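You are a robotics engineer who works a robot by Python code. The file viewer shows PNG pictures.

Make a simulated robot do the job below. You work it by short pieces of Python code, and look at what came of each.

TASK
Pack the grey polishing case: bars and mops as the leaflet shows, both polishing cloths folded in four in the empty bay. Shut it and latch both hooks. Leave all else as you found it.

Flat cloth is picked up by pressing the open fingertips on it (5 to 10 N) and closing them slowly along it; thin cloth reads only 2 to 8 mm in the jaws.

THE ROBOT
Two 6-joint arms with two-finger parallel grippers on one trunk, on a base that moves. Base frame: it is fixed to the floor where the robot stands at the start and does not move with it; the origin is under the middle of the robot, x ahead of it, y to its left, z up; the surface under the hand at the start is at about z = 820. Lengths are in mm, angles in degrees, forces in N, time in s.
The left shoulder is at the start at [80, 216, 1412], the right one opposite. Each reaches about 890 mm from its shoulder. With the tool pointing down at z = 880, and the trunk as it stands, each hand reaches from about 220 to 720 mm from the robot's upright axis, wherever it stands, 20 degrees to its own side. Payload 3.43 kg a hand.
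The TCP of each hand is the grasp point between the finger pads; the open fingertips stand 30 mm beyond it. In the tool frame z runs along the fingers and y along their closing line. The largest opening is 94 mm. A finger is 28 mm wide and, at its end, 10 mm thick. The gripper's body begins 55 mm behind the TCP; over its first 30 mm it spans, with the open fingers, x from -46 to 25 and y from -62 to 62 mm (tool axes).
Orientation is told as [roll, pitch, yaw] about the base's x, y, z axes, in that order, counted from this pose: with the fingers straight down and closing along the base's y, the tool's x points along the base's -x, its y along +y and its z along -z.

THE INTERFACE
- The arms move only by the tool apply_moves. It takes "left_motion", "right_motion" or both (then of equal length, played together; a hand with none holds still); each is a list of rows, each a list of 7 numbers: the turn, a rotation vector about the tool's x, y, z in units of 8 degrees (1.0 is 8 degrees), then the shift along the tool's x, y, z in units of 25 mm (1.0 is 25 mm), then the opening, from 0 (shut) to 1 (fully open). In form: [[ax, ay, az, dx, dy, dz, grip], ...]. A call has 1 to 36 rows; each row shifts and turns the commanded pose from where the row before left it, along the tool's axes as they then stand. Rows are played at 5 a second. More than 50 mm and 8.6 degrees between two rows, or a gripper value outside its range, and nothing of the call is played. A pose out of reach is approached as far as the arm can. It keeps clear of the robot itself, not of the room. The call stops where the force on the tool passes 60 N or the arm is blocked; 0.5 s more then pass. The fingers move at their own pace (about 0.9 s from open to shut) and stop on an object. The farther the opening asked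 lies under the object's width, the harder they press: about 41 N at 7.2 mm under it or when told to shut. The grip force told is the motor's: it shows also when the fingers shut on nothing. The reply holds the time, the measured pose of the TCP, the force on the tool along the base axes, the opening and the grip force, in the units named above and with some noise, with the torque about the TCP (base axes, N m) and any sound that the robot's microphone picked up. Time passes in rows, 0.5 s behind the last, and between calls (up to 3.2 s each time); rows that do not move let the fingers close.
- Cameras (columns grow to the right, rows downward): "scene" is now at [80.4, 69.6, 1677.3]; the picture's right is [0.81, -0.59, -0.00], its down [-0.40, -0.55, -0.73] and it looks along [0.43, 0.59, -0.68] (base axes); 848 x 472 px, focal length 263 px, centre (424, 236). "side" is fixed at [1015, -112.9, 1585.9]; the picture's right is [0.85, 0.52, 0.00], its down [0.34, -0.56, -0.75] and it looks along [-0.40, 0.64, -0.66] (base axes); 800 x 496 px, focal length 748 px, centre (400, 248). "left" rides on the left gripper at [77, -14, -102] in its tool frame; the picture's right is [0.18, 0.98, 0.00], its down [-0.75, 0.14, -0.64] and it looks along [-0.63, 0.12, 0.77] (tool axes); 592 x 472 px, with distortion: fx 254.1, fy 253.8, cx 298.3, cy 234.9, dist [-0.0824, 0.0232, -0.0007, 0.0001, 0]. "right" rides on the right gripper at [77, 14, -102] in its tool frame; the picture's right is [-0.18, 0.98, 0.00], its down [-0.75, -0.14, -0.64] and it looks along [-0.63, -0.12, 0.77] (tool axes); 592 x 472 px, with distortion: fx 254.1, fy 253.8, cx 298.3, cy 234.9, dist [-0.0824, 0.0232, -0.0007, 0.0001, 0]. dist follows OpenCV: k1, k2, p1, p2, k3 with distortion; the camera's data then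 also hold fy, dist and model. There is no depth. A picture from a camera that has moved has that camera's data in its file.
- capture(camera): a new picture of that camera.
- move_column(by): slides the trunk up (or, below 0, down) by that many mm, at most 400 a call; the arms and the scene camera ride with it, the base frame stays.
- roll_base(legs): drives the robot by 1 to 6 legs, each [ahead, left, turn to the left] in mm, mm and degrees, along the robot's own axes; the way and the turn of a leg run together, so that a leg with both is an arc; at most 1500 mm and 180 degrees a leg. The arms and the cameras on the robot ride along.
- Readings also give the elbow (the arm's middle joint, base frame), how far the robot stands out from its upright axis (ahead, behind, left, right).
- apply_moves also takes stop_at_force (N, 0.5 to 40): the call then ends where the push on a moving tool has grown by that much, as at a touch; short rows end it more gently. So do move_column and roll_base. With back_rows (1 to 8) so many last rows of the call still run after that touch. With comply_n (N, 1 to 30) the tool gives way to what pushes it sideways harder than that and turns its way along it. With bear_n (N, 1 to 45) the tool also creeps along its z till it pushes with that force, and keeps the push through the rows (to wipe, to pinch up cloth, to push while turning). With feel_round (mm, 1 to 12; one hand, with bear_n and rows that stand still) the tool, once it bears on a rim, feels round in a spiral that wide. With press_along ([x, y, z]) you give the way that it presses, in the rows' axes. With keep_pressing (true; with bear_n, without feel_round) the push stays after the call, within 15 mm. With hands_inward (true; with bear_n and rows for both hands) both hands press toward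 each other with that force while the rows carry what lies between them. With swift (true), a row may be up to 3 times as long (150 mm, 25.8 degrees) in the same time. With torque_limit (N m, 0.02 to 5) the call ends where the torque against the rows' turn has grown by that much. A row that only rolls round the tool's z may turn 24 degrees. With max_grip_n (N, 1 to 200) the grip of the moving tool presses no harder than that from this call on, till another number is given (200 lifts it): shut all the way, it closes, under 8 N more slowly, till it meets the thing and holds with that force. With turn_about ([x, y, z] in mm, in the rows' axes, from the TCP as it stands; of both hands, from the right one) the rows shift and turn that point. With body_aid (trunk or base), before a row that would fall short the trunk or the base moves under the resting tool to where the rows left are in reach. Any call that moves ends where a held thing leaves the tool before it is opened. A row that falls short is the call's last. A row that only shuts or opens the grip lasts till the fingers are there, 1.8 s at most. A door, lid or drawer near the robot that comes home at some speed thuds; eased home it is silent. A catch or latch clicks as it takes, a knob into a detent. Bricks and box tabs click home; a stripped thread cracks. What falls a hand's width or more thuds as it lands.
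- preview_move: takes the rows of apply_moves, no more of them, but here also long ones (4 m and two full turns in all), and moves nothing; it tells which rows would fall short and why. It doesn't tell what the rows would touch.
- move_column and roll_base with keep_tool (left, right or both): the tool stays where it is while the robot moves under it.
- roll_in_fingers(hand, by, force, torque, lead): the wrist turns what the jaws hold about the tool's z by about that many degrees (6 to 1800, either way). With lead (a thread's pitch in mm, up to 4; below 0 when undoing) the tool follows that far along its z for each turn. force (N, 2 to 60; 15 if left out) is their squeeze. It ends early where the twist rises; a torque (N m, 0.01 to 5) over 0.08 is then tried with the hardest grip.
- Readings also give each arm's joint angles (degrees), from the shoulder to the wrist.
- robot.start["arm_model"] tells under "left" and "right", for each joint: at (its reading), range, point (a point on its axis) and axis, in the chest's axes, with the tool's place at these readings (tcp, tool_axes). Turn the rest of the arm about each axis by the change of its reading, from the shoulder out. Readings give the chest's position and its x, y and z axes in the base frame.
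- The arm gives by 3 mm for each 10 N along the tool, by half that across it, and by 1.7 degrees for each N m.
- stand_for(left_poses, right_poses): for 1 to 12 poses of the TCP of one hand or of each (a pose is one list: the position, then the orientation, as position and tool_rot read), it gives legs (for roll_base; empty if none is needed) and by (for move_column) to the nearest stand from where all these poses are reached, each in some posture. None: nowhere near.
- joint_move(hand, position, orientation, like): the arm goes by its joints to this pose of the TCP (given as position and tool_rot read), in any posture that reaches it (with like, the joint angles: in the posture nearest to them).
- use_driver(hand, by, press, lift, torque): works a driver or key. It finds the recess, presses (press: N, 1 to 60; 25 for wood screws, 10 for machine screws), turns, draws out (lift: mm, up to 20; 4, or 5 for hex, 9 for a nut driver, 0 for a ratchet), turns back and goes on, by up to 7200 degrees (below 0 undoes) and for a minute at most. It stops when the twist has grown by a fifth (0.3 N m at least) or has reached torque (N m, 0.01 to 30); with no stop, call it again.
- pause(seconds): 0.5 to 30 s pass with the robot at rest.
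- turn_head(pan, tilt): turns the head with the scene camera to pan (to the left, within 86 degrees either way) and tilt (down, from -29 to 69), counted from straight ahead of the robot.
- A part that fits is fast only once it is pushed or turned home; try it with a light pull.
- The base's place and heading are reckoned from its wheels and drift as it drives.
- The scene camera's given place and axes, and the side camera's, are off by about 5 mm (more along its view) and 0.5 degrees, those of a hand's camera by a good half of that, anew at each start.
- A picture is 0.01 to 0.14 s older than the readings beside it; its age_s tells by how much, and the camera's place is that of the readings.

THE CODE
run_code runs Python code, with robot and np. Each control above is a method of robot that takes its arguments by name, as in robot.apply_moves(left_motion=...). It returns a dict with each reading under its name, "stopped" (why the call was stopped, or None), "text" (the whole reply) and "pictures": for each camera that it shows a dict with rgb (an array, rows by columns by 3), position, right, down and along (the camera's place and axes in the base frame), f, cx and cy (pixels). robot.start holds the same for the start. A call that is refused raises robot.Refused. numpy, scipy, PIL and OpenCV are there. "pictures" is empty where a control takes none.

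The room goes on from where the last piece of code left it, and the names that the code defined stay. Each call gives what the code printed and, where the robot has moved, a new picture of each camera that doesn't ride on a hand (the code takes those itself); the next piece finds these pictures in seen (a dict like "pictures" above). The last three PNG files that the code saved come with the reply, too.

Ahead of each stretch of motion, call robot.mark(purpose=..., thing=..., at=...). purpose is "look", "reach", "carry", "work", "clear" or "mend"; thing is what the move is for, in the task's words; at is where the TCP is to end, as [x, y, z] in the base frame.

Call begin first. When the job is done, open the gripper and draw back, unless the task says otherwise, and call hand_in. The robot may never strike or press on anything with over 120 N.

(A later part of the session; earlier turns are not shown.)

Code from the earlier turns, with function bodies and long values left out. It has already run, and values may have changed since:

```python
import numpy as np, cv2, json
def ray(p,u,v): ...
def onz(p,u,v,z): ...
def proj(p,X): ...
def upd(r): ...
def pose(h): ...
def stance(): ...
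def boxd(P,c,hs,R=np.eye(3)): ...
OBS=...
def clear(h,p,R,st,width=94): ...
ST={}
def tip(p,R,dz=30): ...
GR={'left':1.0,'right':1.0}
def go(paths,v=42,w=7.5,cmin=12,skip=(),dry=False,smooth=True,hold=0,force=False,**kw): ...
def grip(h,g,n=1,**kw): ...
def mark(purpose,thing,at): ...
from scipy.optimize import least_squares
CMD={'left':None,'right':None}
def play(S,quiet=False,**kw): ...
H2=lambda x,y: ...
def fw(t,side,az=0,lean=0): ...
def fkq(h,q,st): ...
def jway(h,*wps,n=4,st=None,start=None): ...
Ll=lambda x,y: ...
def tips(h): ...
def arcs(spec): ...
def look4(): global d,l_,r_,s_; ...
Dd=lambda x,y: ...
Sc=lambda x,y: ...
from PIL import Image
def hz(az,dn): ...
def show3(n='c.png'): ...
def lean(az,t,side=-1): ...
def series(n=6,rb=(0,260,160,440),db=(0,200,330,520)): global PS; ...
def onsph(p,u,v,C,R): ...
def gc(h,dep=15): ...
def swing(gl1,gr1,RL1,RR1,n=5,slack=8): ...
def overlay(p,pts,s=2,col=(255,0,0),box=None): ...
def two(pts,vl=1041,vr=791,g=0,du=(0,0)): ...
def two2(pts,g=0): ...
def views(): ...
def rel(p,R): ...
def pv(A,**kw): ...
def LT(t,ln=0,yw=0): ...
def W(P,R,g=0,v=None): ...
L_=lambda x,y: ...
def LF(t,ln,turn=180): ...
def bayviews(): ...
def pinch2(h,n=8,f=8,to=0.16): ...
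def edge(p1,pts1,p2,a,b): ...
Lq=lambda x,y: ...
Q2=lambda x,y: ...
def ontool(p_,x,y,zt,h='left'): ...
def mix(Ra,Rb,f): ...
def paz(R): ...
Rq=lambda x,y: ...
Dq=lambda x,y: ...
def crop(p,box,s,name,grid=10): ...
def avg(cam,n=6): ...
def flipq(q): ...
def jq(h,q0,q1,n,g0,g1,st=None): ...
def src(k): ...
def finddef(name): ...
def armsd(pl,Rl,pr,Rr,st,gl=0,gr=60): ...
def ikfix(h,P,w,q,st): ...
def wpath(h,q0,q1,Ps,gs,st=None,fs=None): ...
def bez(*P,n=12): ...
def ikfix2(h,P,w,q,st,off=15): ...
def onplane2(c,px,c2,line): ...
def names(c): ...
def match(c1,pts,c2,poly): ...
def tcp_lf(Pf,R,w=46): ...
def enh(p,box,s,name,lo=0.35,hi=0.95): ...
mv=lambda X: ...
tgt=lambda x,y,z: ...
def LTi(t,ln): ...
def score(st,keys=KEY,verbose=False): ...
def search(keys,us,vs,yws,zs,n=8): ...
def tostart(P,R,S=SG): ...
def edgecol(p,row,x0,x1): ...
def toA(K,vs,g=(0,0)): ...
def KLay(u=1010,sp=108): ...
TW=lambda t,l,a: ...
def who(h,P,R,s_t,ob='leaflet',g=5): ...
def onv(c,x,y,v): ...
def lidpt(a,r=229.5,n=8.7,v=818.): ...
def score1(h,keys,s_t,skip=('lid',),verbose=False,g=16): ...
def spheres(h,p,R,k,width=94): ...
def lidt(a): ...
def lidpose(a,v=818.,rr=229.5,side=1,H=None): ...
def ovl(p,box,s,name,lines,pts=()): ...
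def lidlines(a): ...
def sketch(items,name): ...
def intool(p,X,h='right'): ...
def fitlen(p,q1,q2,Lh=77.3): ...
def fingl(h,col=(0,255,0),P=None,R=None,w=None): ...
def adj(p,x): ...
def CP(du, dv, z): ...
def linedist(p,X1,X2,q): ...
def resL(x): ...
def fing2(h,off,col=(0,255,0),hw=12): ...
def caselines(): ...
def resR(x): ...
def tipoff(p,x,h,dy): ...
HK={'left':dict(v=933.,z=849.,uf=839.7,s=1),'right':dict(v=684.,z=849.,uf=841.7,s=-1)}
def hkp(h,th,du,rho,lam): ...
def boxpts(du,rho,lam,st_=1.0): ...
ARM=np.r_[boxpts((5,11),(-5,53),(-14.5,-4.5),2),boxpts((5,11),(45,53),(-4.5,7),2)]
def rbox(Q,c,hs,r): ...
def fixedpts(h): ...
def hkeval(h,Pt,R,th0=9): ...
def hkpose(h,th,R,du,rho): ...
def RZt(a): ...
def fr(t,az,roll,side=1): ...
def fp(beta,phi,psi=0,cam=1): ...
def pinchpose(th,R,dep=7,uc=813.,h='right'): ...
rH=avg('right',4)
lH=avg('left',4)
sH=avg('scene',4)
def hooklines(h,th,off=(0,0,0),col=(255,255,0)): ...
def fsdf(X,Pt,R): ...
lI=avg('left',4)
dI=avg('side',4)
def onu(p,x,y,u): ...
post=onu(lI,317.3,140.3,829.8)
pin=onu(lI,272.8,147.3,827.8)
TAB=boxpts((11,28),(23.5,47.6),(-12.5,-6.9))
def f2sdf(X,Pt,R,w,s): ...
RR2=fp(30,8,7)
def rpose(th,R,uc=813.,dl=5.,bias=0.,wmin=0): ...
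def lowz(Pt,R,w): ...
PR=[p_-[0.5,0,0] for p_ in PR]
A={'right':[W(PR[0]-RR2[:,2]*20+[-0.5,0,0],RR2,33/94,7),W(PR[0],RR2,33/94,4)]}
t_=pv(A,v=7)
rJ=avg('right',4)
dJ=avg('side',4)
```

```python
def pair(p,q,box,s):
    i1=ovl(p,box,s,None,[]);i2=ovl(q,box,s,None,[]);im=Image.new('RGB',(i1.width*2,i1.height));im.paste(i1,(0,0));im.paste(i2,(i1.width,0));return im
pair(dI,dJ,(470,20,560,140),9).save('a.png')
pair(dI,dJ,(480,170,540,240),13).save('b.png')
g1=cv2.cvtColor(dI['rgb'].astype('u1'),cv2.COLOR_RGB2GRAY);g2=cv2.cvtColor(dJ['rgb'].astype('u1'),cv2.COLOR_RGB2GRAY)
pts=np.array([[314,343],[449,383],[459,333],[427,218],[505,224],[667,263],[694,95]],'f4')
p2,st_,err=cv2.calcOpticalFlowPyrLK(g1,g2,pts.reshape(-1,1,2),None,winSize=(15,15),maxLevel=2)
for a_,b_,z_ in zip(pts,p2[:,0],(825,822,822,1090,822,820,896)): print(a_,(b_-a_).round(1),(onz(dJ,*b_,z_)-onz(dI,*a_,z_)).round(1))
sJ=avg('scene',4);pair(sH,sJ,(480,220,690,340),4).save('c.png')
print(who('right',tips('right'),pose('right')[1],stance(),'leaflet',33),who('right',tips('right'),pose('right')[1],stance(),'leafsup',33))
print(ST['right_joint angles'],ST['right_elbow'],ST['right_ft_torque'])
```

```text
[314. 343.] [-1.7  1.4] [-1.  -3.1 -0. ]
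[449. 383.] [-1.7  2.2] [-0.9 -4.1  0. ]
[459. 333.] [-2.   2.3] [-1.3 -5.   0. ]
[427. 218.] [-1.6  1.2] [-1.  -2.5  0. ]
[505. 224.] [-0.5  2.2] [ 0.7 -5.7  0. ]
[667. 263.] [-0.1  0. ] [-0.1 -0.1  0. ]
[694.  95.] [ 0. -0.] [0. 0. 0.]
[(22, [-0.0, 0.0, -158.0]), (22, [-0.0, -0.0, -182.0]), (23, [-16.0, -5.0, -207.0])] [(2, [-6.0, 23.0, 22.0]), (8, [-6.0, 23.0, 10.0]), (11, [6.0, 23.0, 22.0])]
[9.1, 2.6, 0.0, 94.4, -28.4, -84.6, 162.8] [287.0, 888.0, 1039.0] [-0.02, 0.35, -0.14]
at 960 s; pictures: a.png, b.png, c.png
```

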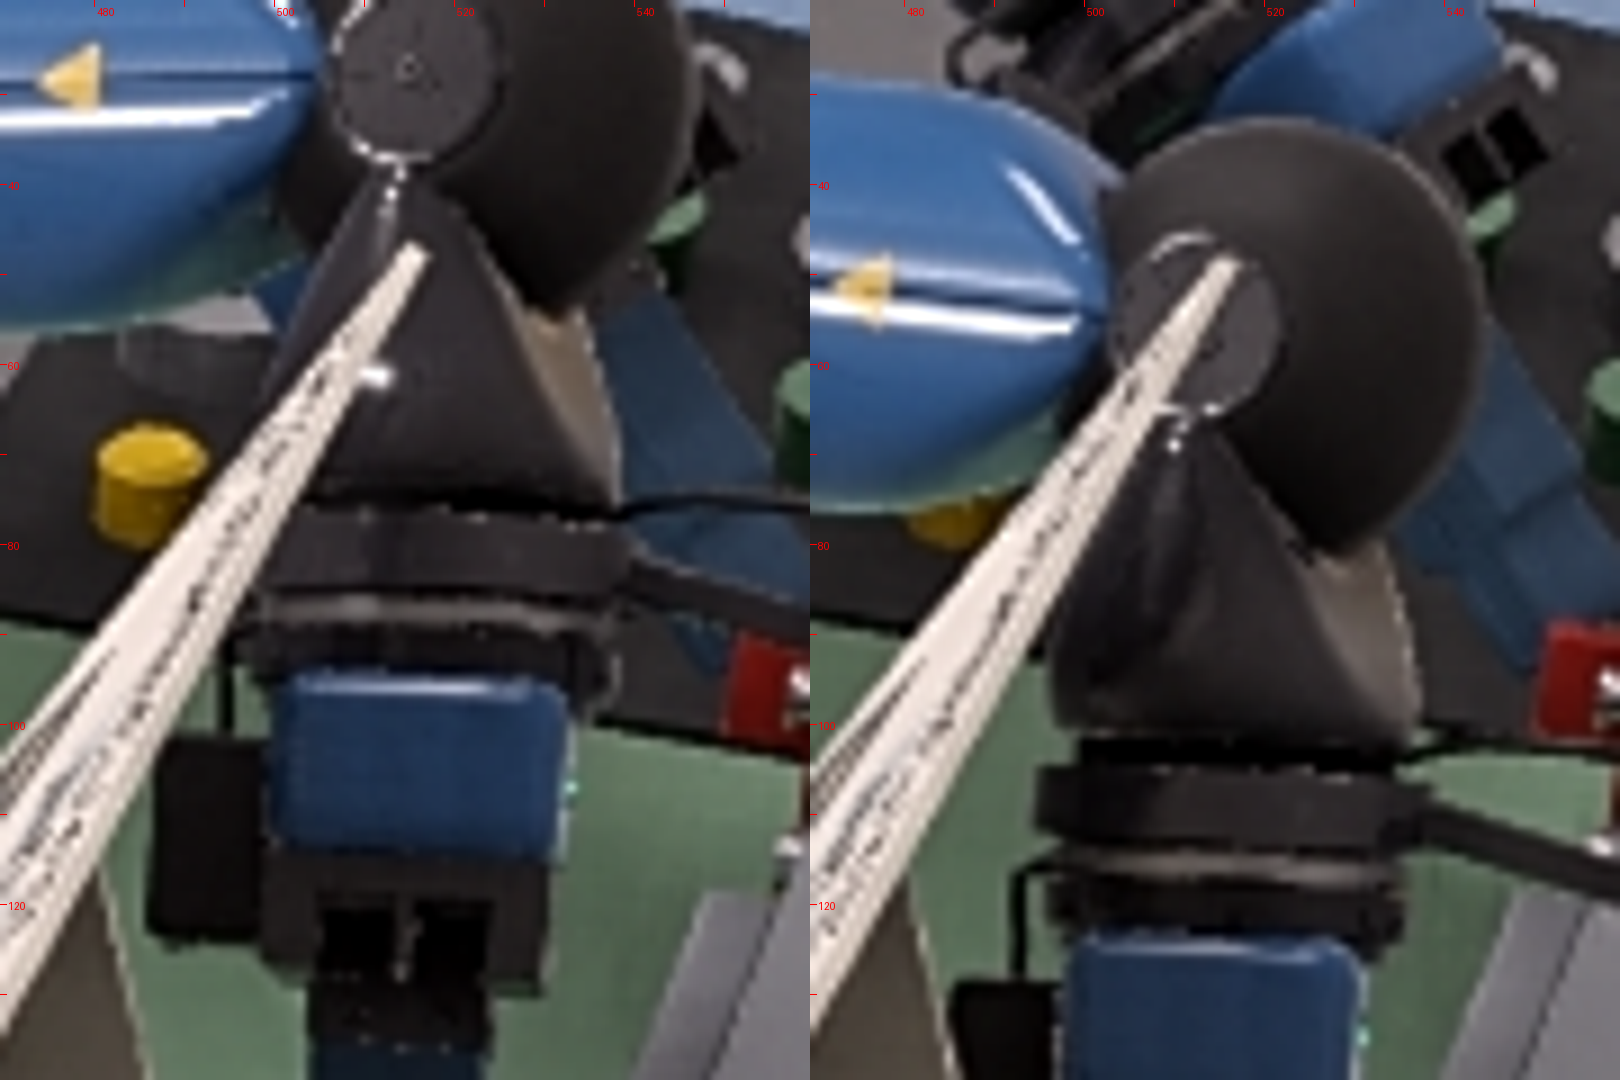

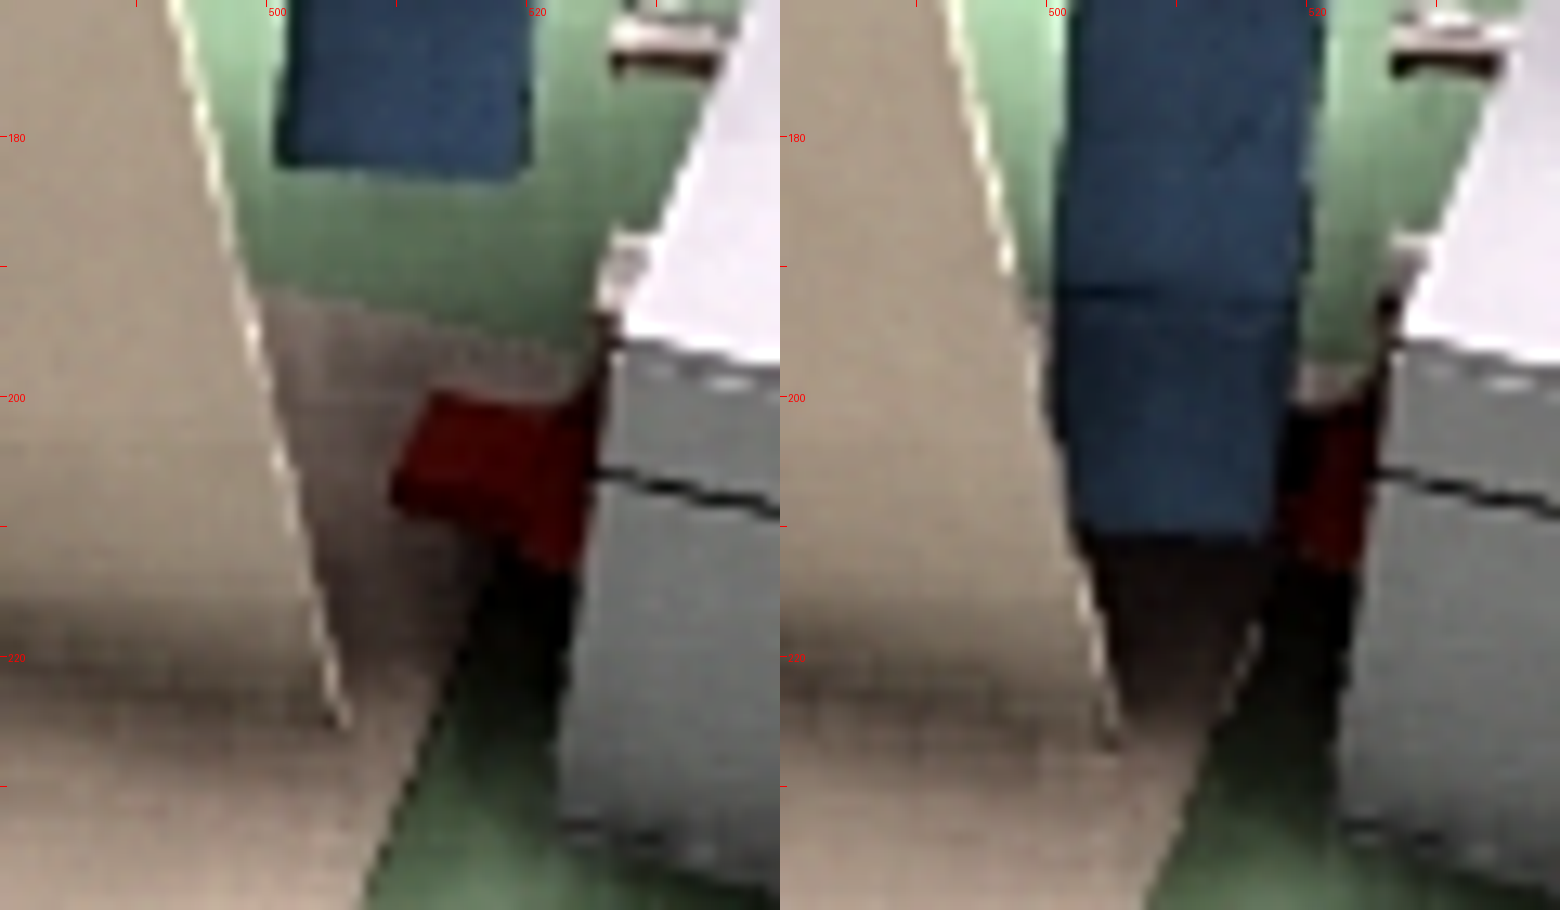

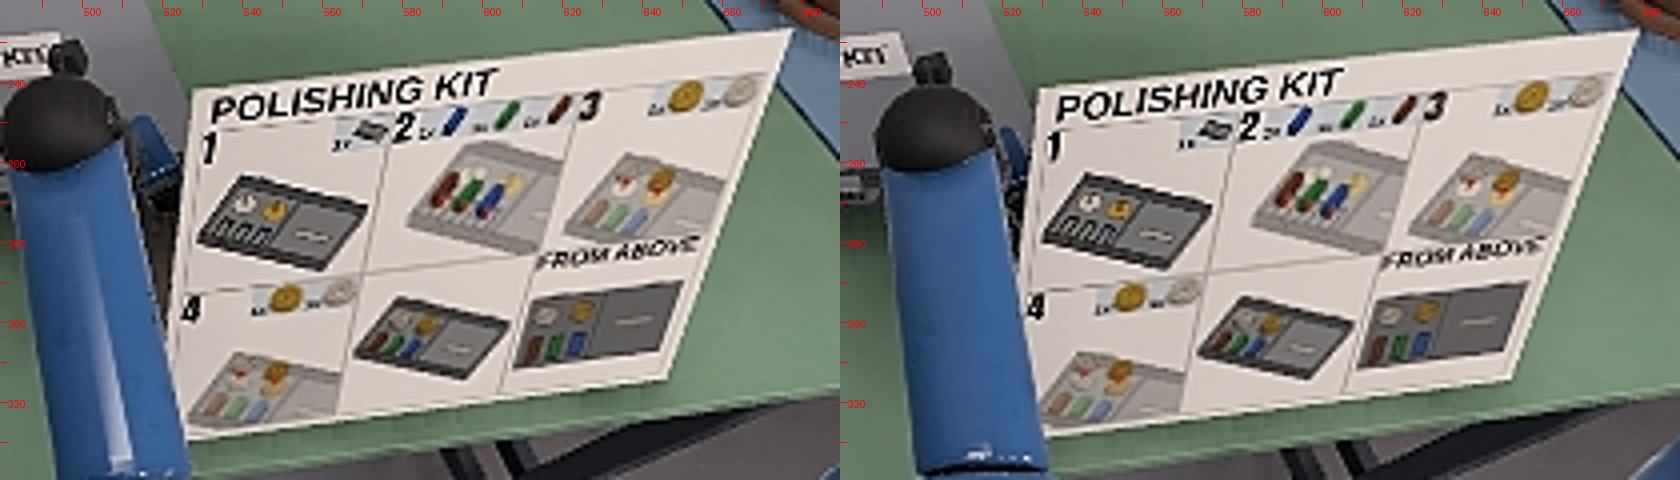

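```python
ovl(rJ,(240,180,350,250),12,'a.png',[])
q=dict(rJ);q['rgb']=(255*(rJ['rgb']/255.)**0.45).astype('u1');ovl(q,(240,180,350,250),12,'b.png',[])
def resK(x):
    o_=x[:3];r=[]
    k=HK['right'];top=lambda v_:np.array([k['uf']-(v_-686)*0.0078+x[3]*(v_-686)/57.3,v_,k['z']+49.1])+o_
    for p,qs in((rH,[(120,192),(260,156.8),(400,127)]),(rJ,[(205,230),(280,206.8),(398,171.7)])):
        for q_ in qs: r.append(linedist(p,top(560),top(800),q_))
    r+=list(proj(rH,top(686-76.2))[0]-(405,126))
    r+=list(proj(rH,np.array([k['uf']-13,k['v'],k['z']+39])+o_)[0]-(284,178))
    r+=list(proj(rJ,np.array([k['uf']-13,k['v'],k['z']+39])+o_)[0]-(272,232.5))
    r.append(linedist(rH,hkp('right',9,28,10,-12.5)+o_,hkp('right',9,28,60,-12.5)+o_,(305,169.3)))
    r.append(linedist(rJ,hkp('right',9,28,10,-12.5)+o_,hkp('right',9,28,60,-12.5)+o_,(305,203.5)))
    return np.r_[r,x[3]/1.]
o3=least_squares(resK,np.zeros(4));print(o3.x.round(1),o3.fun.round(1))
P,R=pose('right');fo=R@np.array([-2.5,2.7,-1]);print('finger offset in camera frame',fo,'hook rel fingers',o3.x[:3]-fo,R.T@(o3.x[:3]-fo))
ovl(dJ,(485,170,545,235),14,'c.png',fing2('right',(1,11,-1.5),hw=14))
```

```text
[-2.5 -0.9  3.5  0. ] [ 0.9  1.7  1.   1.2  1.3  1.   1.3  0.8 -1.  -3.  -1.2 -1.5  2.3  4.1
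  0. ]
finger offset in camera frame [-2.3 -2.2  2.1] hook rel fingers [-0.2  1.3  1.4] [ 0.1 -0.4 -1.9]
at 960 s; pictures: a.png, b.png, c.png
```

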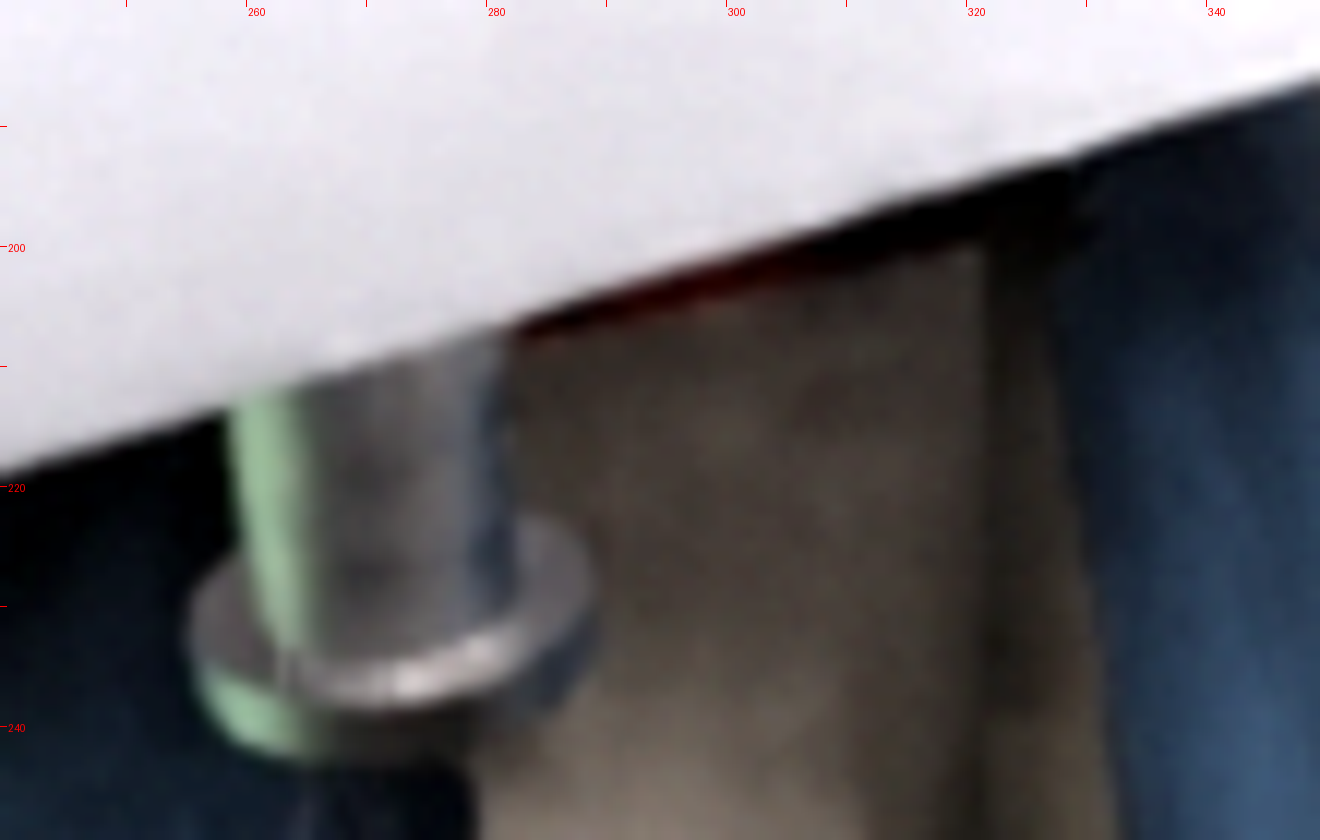

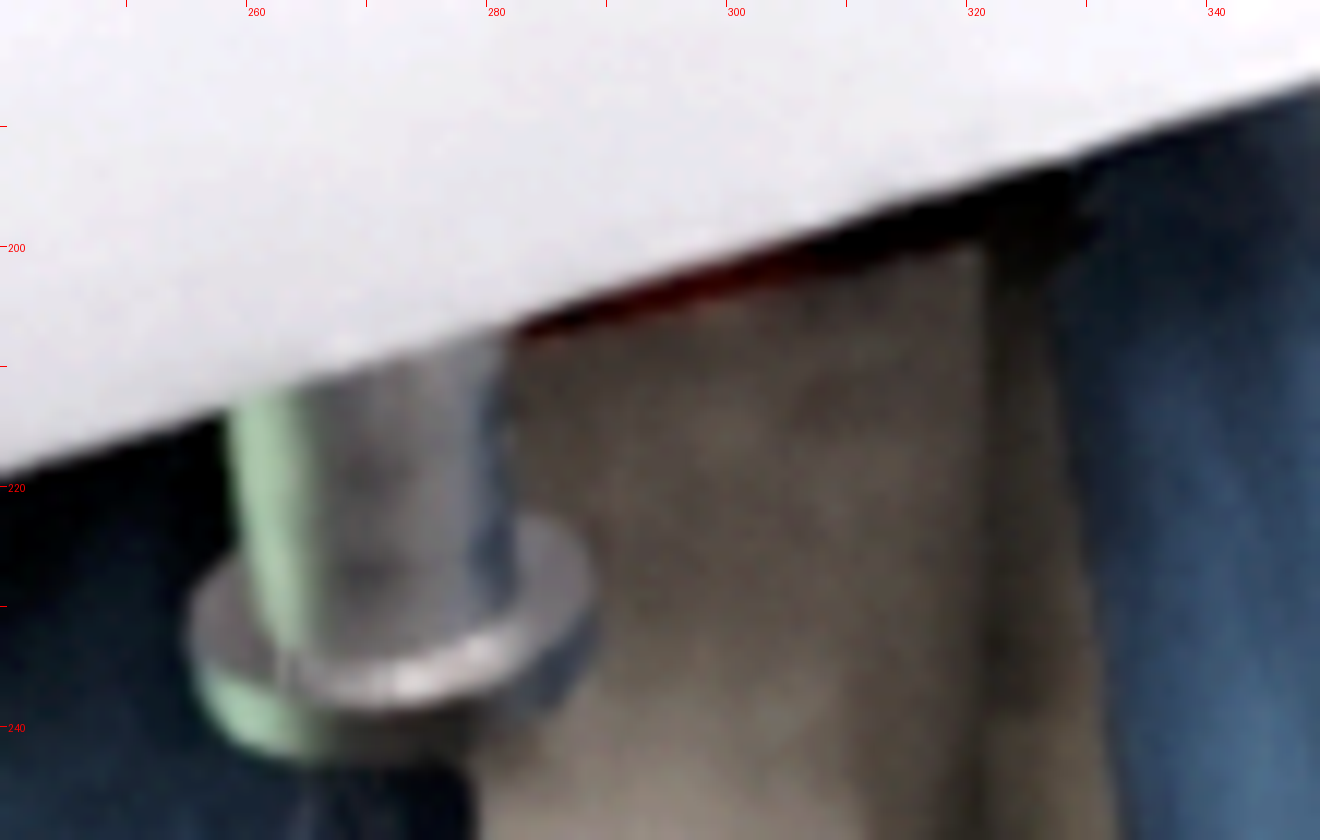

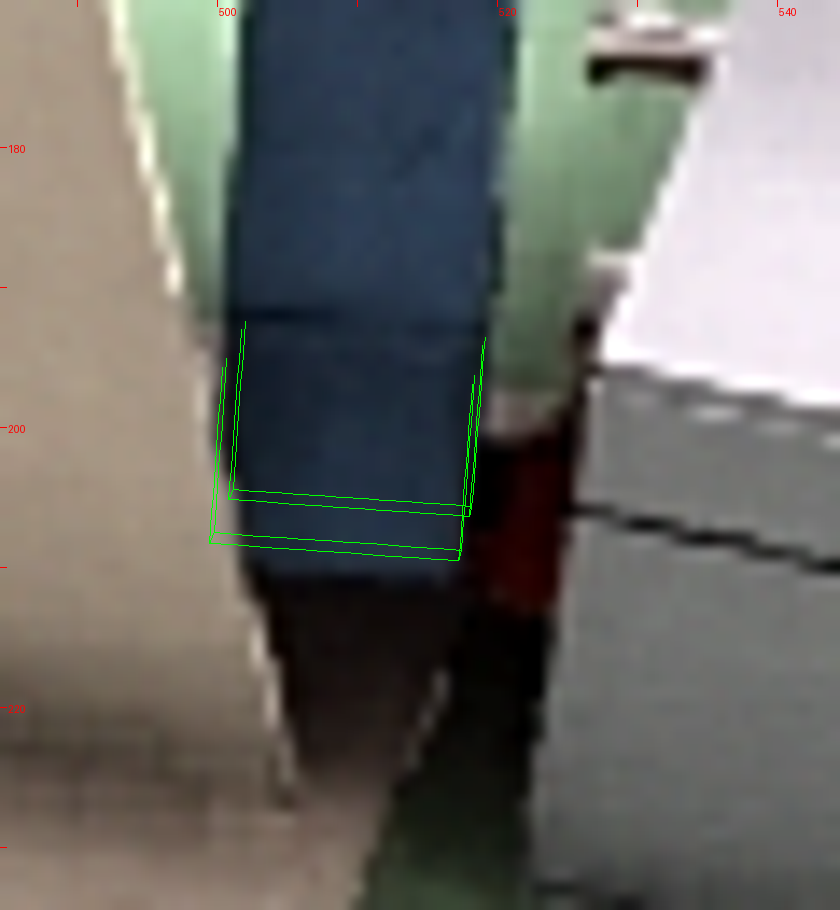

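```python
mark('work','right hook',tip(PR[-1],RR2))
r=grip('right',0,1,max_grip_n=6)
rK=avg('right',4);dK=avg('side',4)
q=dict(rK);q['rgb']=(255*(rK['rgb']/255.)**0.6).astype('u1');ovl(q,(220,160,380,290),7,'b.png',[])
ovl(dK,(485,150,545,235),10,'c.png',[])
```

```text
right [809.  659.3 865.1] [  31.     3.1 -170. ] w 25.5 g 8.1 F [ 1.6 -1.   0. ]
t 961.0 stopped None stance [ 324.5 1024.     1.6 1399.1]
  > right joints allow a turn about the tool's z of: [10.0, -330.0]
  > stops so far: 1
at 961 s; pictures: scene, side, b.png, c.png
```

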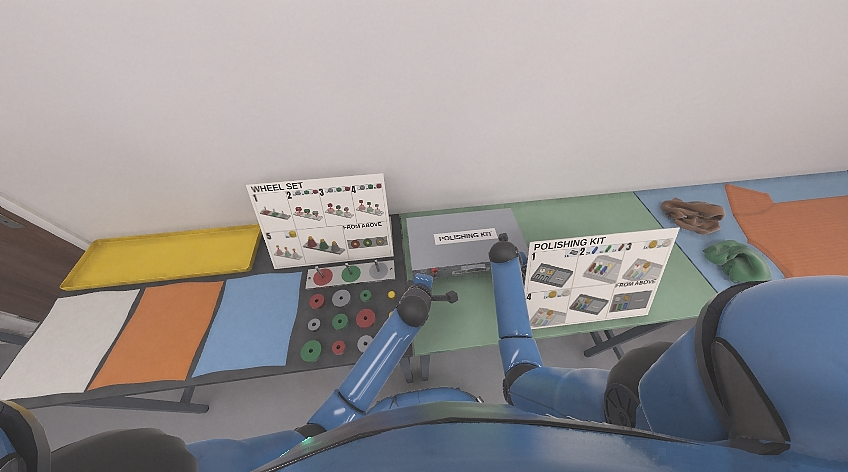

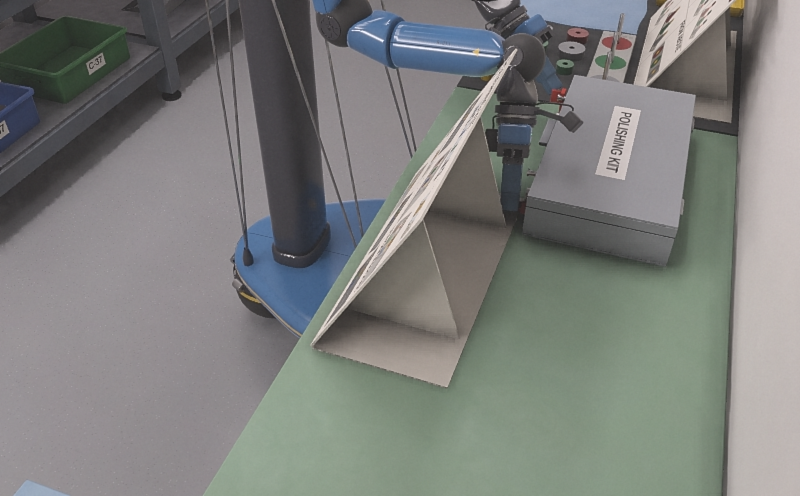

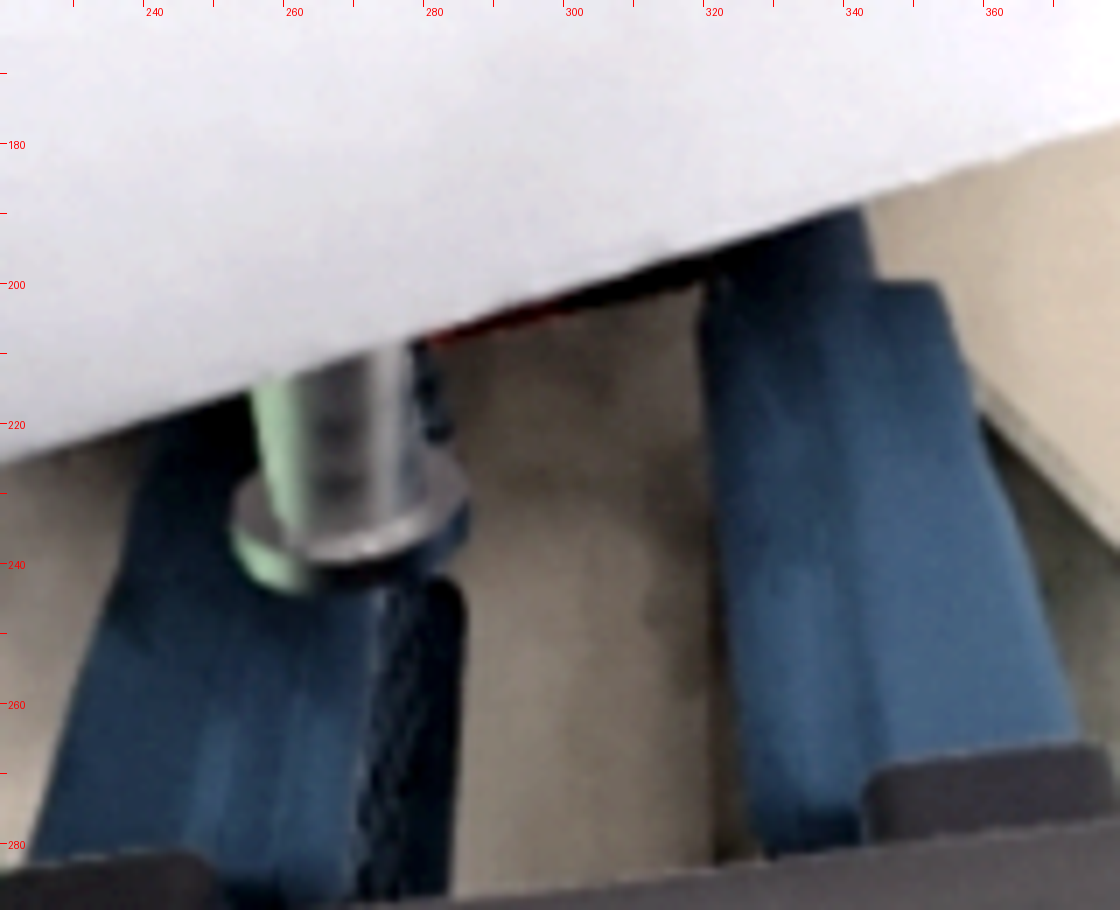

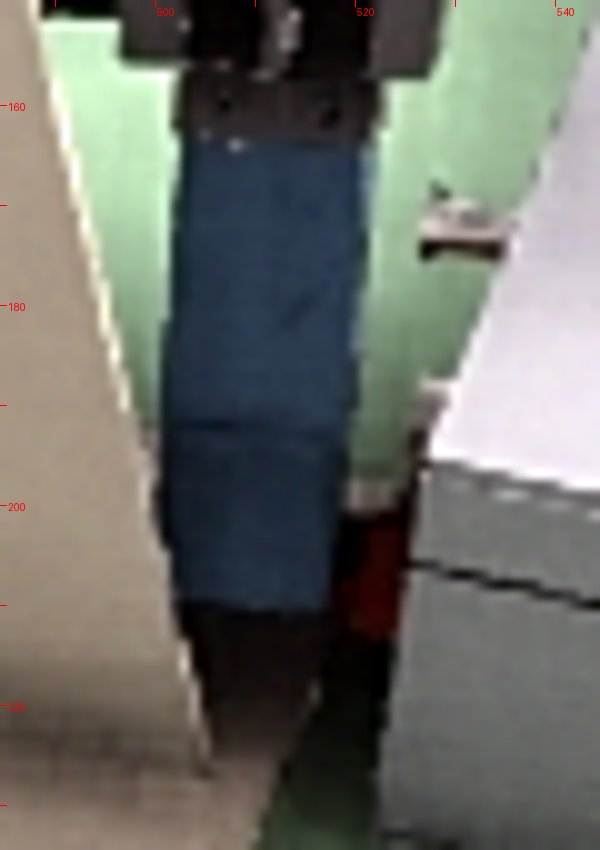

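```python
A={'right':[W(p_,RR2,0,4.5) for p_ in PR[1:]]}
S=go(A,v=4.5,dry=True,cmin=0,skip=('lid','cfront','cdiv','cright','table'))
t_=pv(A,v=4.5);print(t_);assert 'every row' in t_
r=go(A,v=4.5,cmin=0,skip=('lid','cfront','cdiv','cright','table'),stop_at_force=14)
rL=avg('right',4);dL=avg('side',4);lL=avg('left',2)
print(tips('right'),pose('right')[0]+30*pose('right')[1][:,2])
q=dict(rL);q['rgb']=(255*(rL['rgb']/255.)**0.8).astype('u1');ovl(q,(200,110,400,290),6,'b.png',[])
ovl(dL,(485,130,560,235),10,'c.png',[])
```

```text
check {'right': {'rows': 16, 'clear': (15, 'leafsup', 1), 'D': 517, 'bad': []}}
every row is in reach
right [809.  693.5 909.3] [  30.9    3.1 -169.9] w 20.5 g 0.2 F [ 2.8 -2.1 -2.6]
t 964.2 stopped stopped in row 15 (right hand): the held thing left the tool; the commanded pose is now the measured one stance [ 324.6 1024.2    1.6 1399. ]
  > right joints allow a turn about the tool's z of: [0.0, -330.0]
  > stops so far: 1
  > stopped in row 15 (right hand): the held thing left the tool; the commanded pose is now the measured one
[813.1 678.6 883.6] [813.1 678.6 883.6]
at 965 s; pictures: scene, side, b.png, c.png
```

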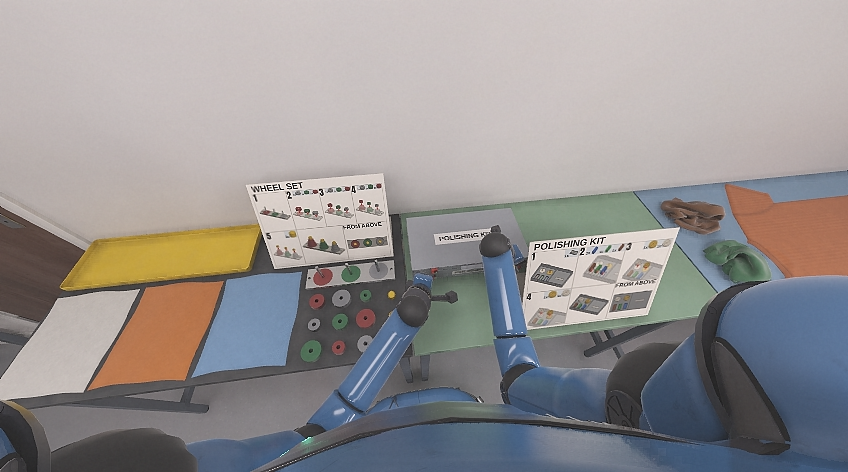

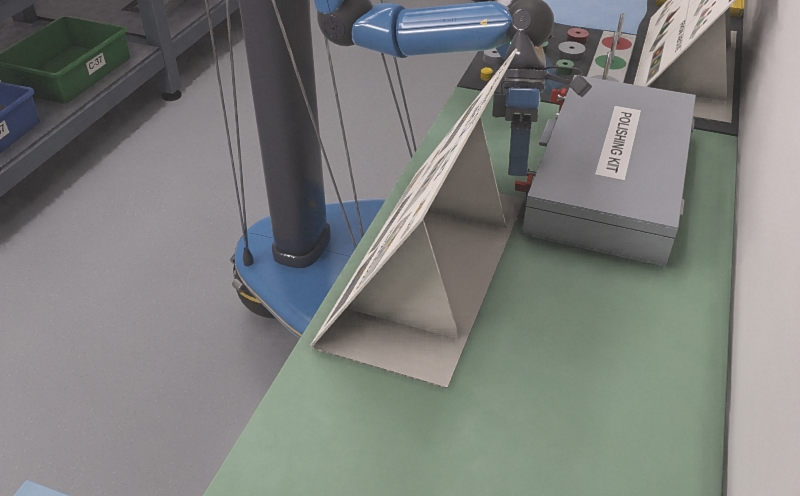

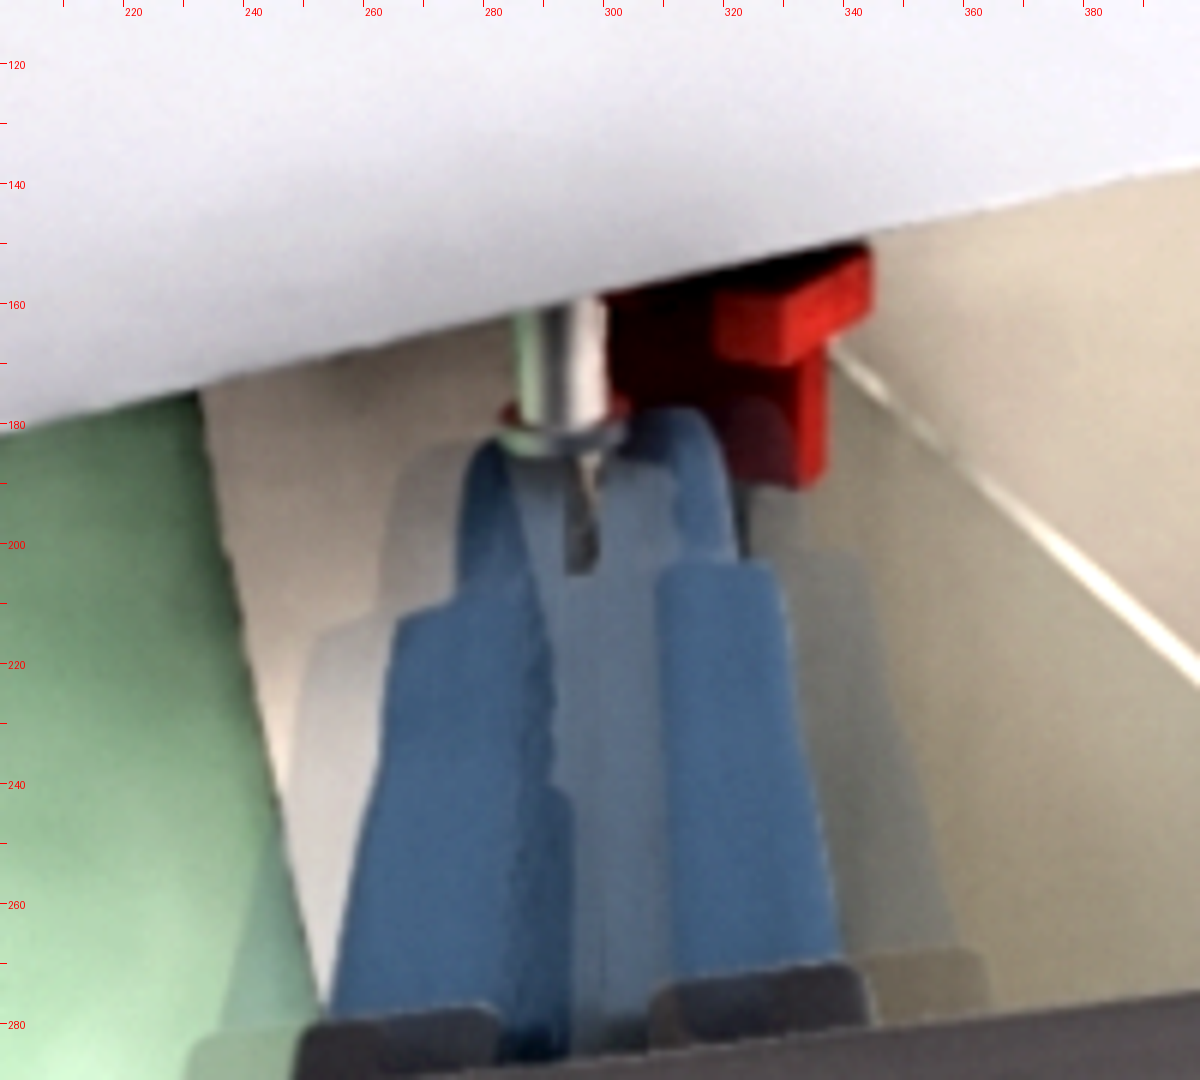

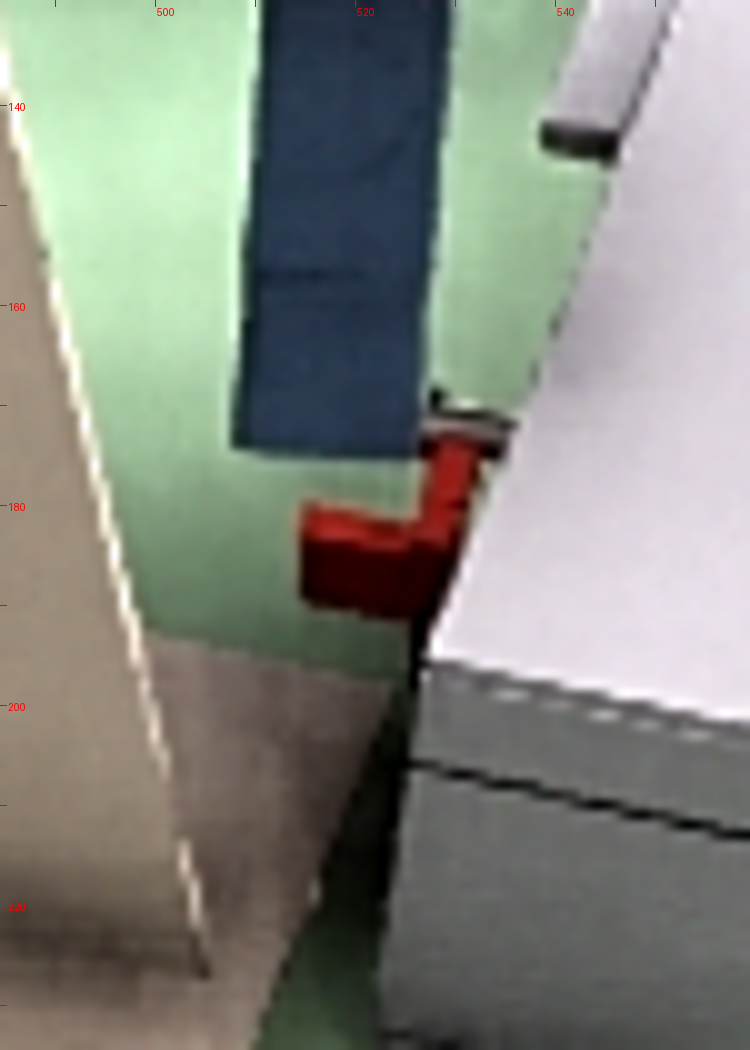

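```python
rM=avg('right',4);dM=avg('side',4)
def hk2(h,th,off=(0,0,0),col=(255,255,0)):
    L=[];o_=np.array(off,float)
    for du in(11,28): L.append(([hkp(h,th,du,r_,l_)+o_ for r_,l_ in((23.5,-6.9),(47.6,-6.9),(47.6,-12.5),(23.5,-12.5),(23.5,-6.9))],col))
    for r_,l_ in((47.6,-6.9),(47.6,-12.5),(23.5,-12.5)): L.append(([hkp(h,th,du,r_,l_)+o_ for du in(11,28)],col))
    for du in(5.5,10.5): L.append(([hkp(h,th,du,r_,l_)+o_ for r_,l_ in((-4,-13),(52.3,-13),(52.3,6.5),(45,6.5),(45,-5),(6,-5))],(0,255,255)))
    return L
oc=o3.x[:3]
def rth(x): 
    o_=oc+np.array([0,0,0]);return np.r_[proj(rM,hkp('right',x[0],28,47.6,-12.5)+o_)[0]-(337.3,188.7),proj(rM,hkp('right',x[0],10.5,52.3,6.5)+o_)[0]-(330,170),proj(rM,hkp('right',x[0],10.5,52.3,-13)+o_)[0]-(345,162)]
o4=least_squares(rth,[55.]);print(o4.x,o4.fun.round(1))
def rth2(x):
    o_=np.array([2,9,-1.]);return np.r_[proj(dM,hkp('right',x[0],28,47.6,-6.9)+o_)[0]-(514.8,179.8),proj(dM,hkp('right',x[0],28,23.5,-12.5)+o_)[0]-(514.3,189.8),proj(dM,hkp('right',x[0],10.5,52.3,6.5)+o_)[0]-(528.3,173)]
o5=least_squares(rth2,[55.]);print(o5.x,o5.fun.round(1))
ovl(rM,(250,130,370,220),10,'b.png',hk2('right',o4.x[0],oc))
ovl(dM,(500,155,545,205),18,'c.png',hk2('right',o5.x[0],(2,9,-1)))
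r=upd(robot.pause(seconds=0.5)) if False else None
print(GR,CMD['right'],ST['right_gripper_width'])
```

```text
[63.6] [0.7 0.3 0.7 1.9 1.1 0.2]
[61.5] [ 0.8  0.1  0.8 -0.2  0.3  0.5]
{'left': 0.0, 'right': 0.0} None 20.5
at 965 s; pictures: b.png, c.png
```

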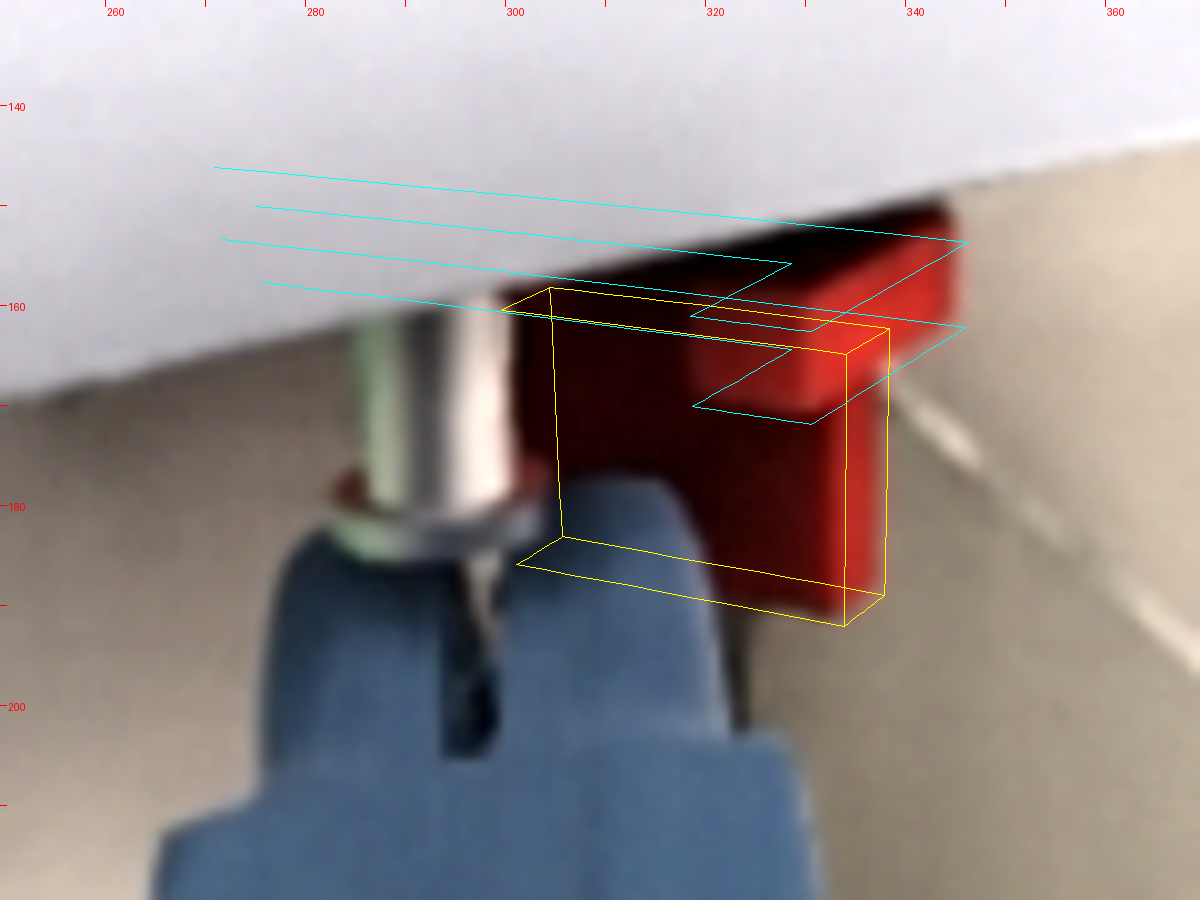

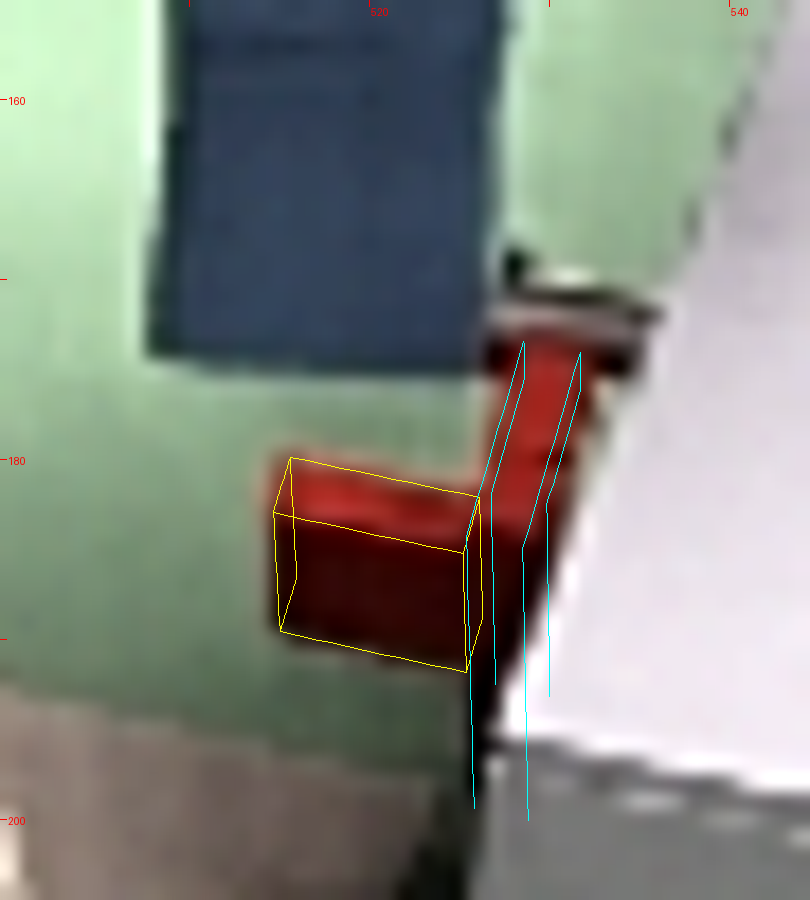

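```python
HK['right']=dict(v=687.,z=849.5,uf=843.2,s=-1)
Wd=54.
def rpush(th,gap=0.,dl=15.,uc=811.,R=RR2):
    X=hkp('right',th,*TAB.T);X=X[X[:,0]<uc+16];ymax=(X@R[:,1]).max()
    zc=hkp('right',th,HK['right']['uf']-uc,47.6,-12.5)@R[:,2]+dl
    return np.linalg.solve(np.array([R[:,1],R[:,2],[1,0,0]]),[ymax+gap-Wd/2,zc,uc])
Pnow=tips('right');Pa=rpush(62,3.5,-11.5);Pb=rpush(62,3.5,17)
PP=[rpush(th,g_,dl) for th,g_,dl in((62,0,16),(69,0,15.5),(76,0,15),(83,0,15),(90,0,15),(91.5,0,15))]
for n,Pt,th in [('now',Pnow,62),('a',Pa,62),('ab',(Pa+Pb)/2,62),('b',Pb,62)]+[('p',p_,th) for p_,th in zip(PP,(62,69,76,83,90,90))]:
    k=clear('right',tip(Pt,RR2),RR2,stance(),Wd);big=k['P'][:-20]
    print(n,Pt.round(1),'tab',[round(f2sdf(hkp('right',th,*TAB.T),Pt,RR2,Wd,s).min(),1) for s in(-1,1)],'arm',[round(f2sdf(hkp('right',th,*ARM.T),Pt,RR2,Wd,s).min(),1) for s in(-1,1)],'pin',[round(f2sdf(fixedpts('right'),Pt,RR2,Wd,s).min(),1) for s in(-1,1)],'low',np.round(lowz(Pt,RR2,Wd),1),'leaf',round(k['c']['leaflet']),round(k['c']['leafsup']),'lid',round(boxd(big,*OBS['lid']).min()),k['q'].round())
print([round(min(f2sdf(hkp('right',62,*np.r_[TAB,ARM].T),Pa,RR2,w_,s).min() for s in(-1,1)),1) for w_ in(0,15,30,42,54)])
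```

```text
now [813.1 678.6 883.6] tab [np.float64(32.8), np.float64(10.2)] arm [np.float64(31.4), np.float64(5.3)] pin [np.float64(17.4), np.float64(22.7)] low [864.5 645.4] leaf 22 31 lid 46 [  4.   3.   0. 102. -29. -94. 163.]
a [811.  678.5 884.7] tab [np.float64(33.3), np.float64(11.3)] arm [np.float64(32.5), np.float64(7.3)] pin [np.float64(17.7), np.float64(23.4)] low [865.6 645.3] leaf 19 31 lid 48 [  4.   2.   0. 103. -29. -94. 163.]
ab [811.  671.1 872.4] tab [np.float64(26.8), np.float64(3.6)] arm [np.float64(21.5), np.float64(4.1)] pin [np.float64(11.6), np.float64(23.9)] low [853.3 637.9] leaf 24 22 lid 38 [  5.   2.   0. 101. -29. -92. 163.]
b [811.  663.7 860. ] tab [np.float64(25.8), np.float64(3.7)] arm [np.float64(12.9), np.float64(6.1)] pin [np.float64(9.4), np.float64(24.6)] low [840.9 630.5] leaf 27 14 lid 30 [  6.   2.   0.  99. -29. -89. 163.]
p [811.  667.3 859.1] tab [np.float64(29.3), np.float64(0.2)] arm [np.float64(14.4), np.float64(5.5)] pin [np.float64(9.1), np.float64(21.2)] low [840.  634.1] leaf 29 17 lid 30 [  6.   2.   0.  99. -29. -89. 164.]
p [811.  672.2 863.4] tab [np.float64(30.4), np.float64(0.2)] arm [np.float64(19.2), np.float64(5.5)] pin [np.float64(10.2), np.float64(18.7)] low [844.3 639. ] leaf 28 22 lid 32 [  5.   2.   0.  99. -29. -90. 164.]
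p [811.  677.5 867. ] tab [np.float64(31.8), np.float64(0.2)] arm [np.float64(24.6), np.float64(5.5)] pin [np.float64(13.7), np.float64(15.8)] low [847.9 644.4] leaf 27 28 lid 35 [  4.   2.   0. 100. -29. -91. 165.]
p [811.  683.  869.6] tab [np.float64(33.7), np.float64(0.2)] arm [np.float64(29.5), np.float64(5.5)] pin [np.float64(18.4), np.float64(12.3)] low [850.5 649.8] leaf 28 33 lid 36 [  3.   2.   0. 100. -29. -92. 165.]
p [811.  688.7 871.4] tab [np.float64(35.9), np.float64(0.2)] arm [np.float64(34.1), np.float64(5.4)] pin [np.float64(23.7), np.float64(8.3)] low [852.3 655.5] leaf 30 39 lid 38 [  3.   2.   0. 101. -30. -93. 166.]
p [811.  689.9 871.7] tab [np.float64(36.9), np.float64(-0.7)] arm [np.float64(35.3), np.float64(5.0)] pin [np.float64(24.8), np.float64(7.4)] low [852.7 656.8] leaf 30 40 lid 38 [  2.   2.   0. 101. -30. -93. 166.]
[np.float64(7.0), np.float64(5.7), np.float64(5.1), np.float64(5.2), np.float64(7.3)]
at 965 s; pictures: none, as the robot has not moved
```

```python
mark('mend','right hook',tip(Pb,RR2))
CMD['right']=None
S=go({'right':[W(Pa,RR2,Wd/94,4)]},v=4,dry=True,cmin=0,skip=('lid','cfront','cdiv','cright','table'))
a_=(tip(Pa,RR2),RR2,Wd/94)
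S={'right':[a_]*4+[(tip(Pa+(Pb-Pa)*f,RR2),RR2,Wd/94) for f in(.12,.3,.5,.7,.88,1)]}
r=play(S,max_grip_n=200,stop_at_force=8)
rN=avg('right',4);dN=avg('side',4)
print(tips('right'),pose('right')[0]+30*pose('right')[1][:,2])
q=dict(rN);q['rgb']=(255*(rN['rgb']/255.)**0.8).astype('u1');ovl(q,(200,130,420,290),6,'b.png',[])
ovl(dN,(485,130,560,235),10,'c.png',[])
```

```text
check {'right': {'rows': 1, 'clear': (19, 'leaflet', 0), 'D': 483, 'bad': []}}
right [806.6 678.  885.7] [  30.9    3.4 -169.9] w 54.3 g 0.1 F [ 1.9  2.3 -1. ]
t 967.6 stopped None stance [ 324.7 1023.9    1.6 1399.1]
  > right joints allow a turn about the tool's z of: [0.0, -330.0]
  > stops so far: 1
[811.  663.7 860. ] [810.8 663.1 860. ]
at 968 s; pictures: scene, side, b.png, c.png
```

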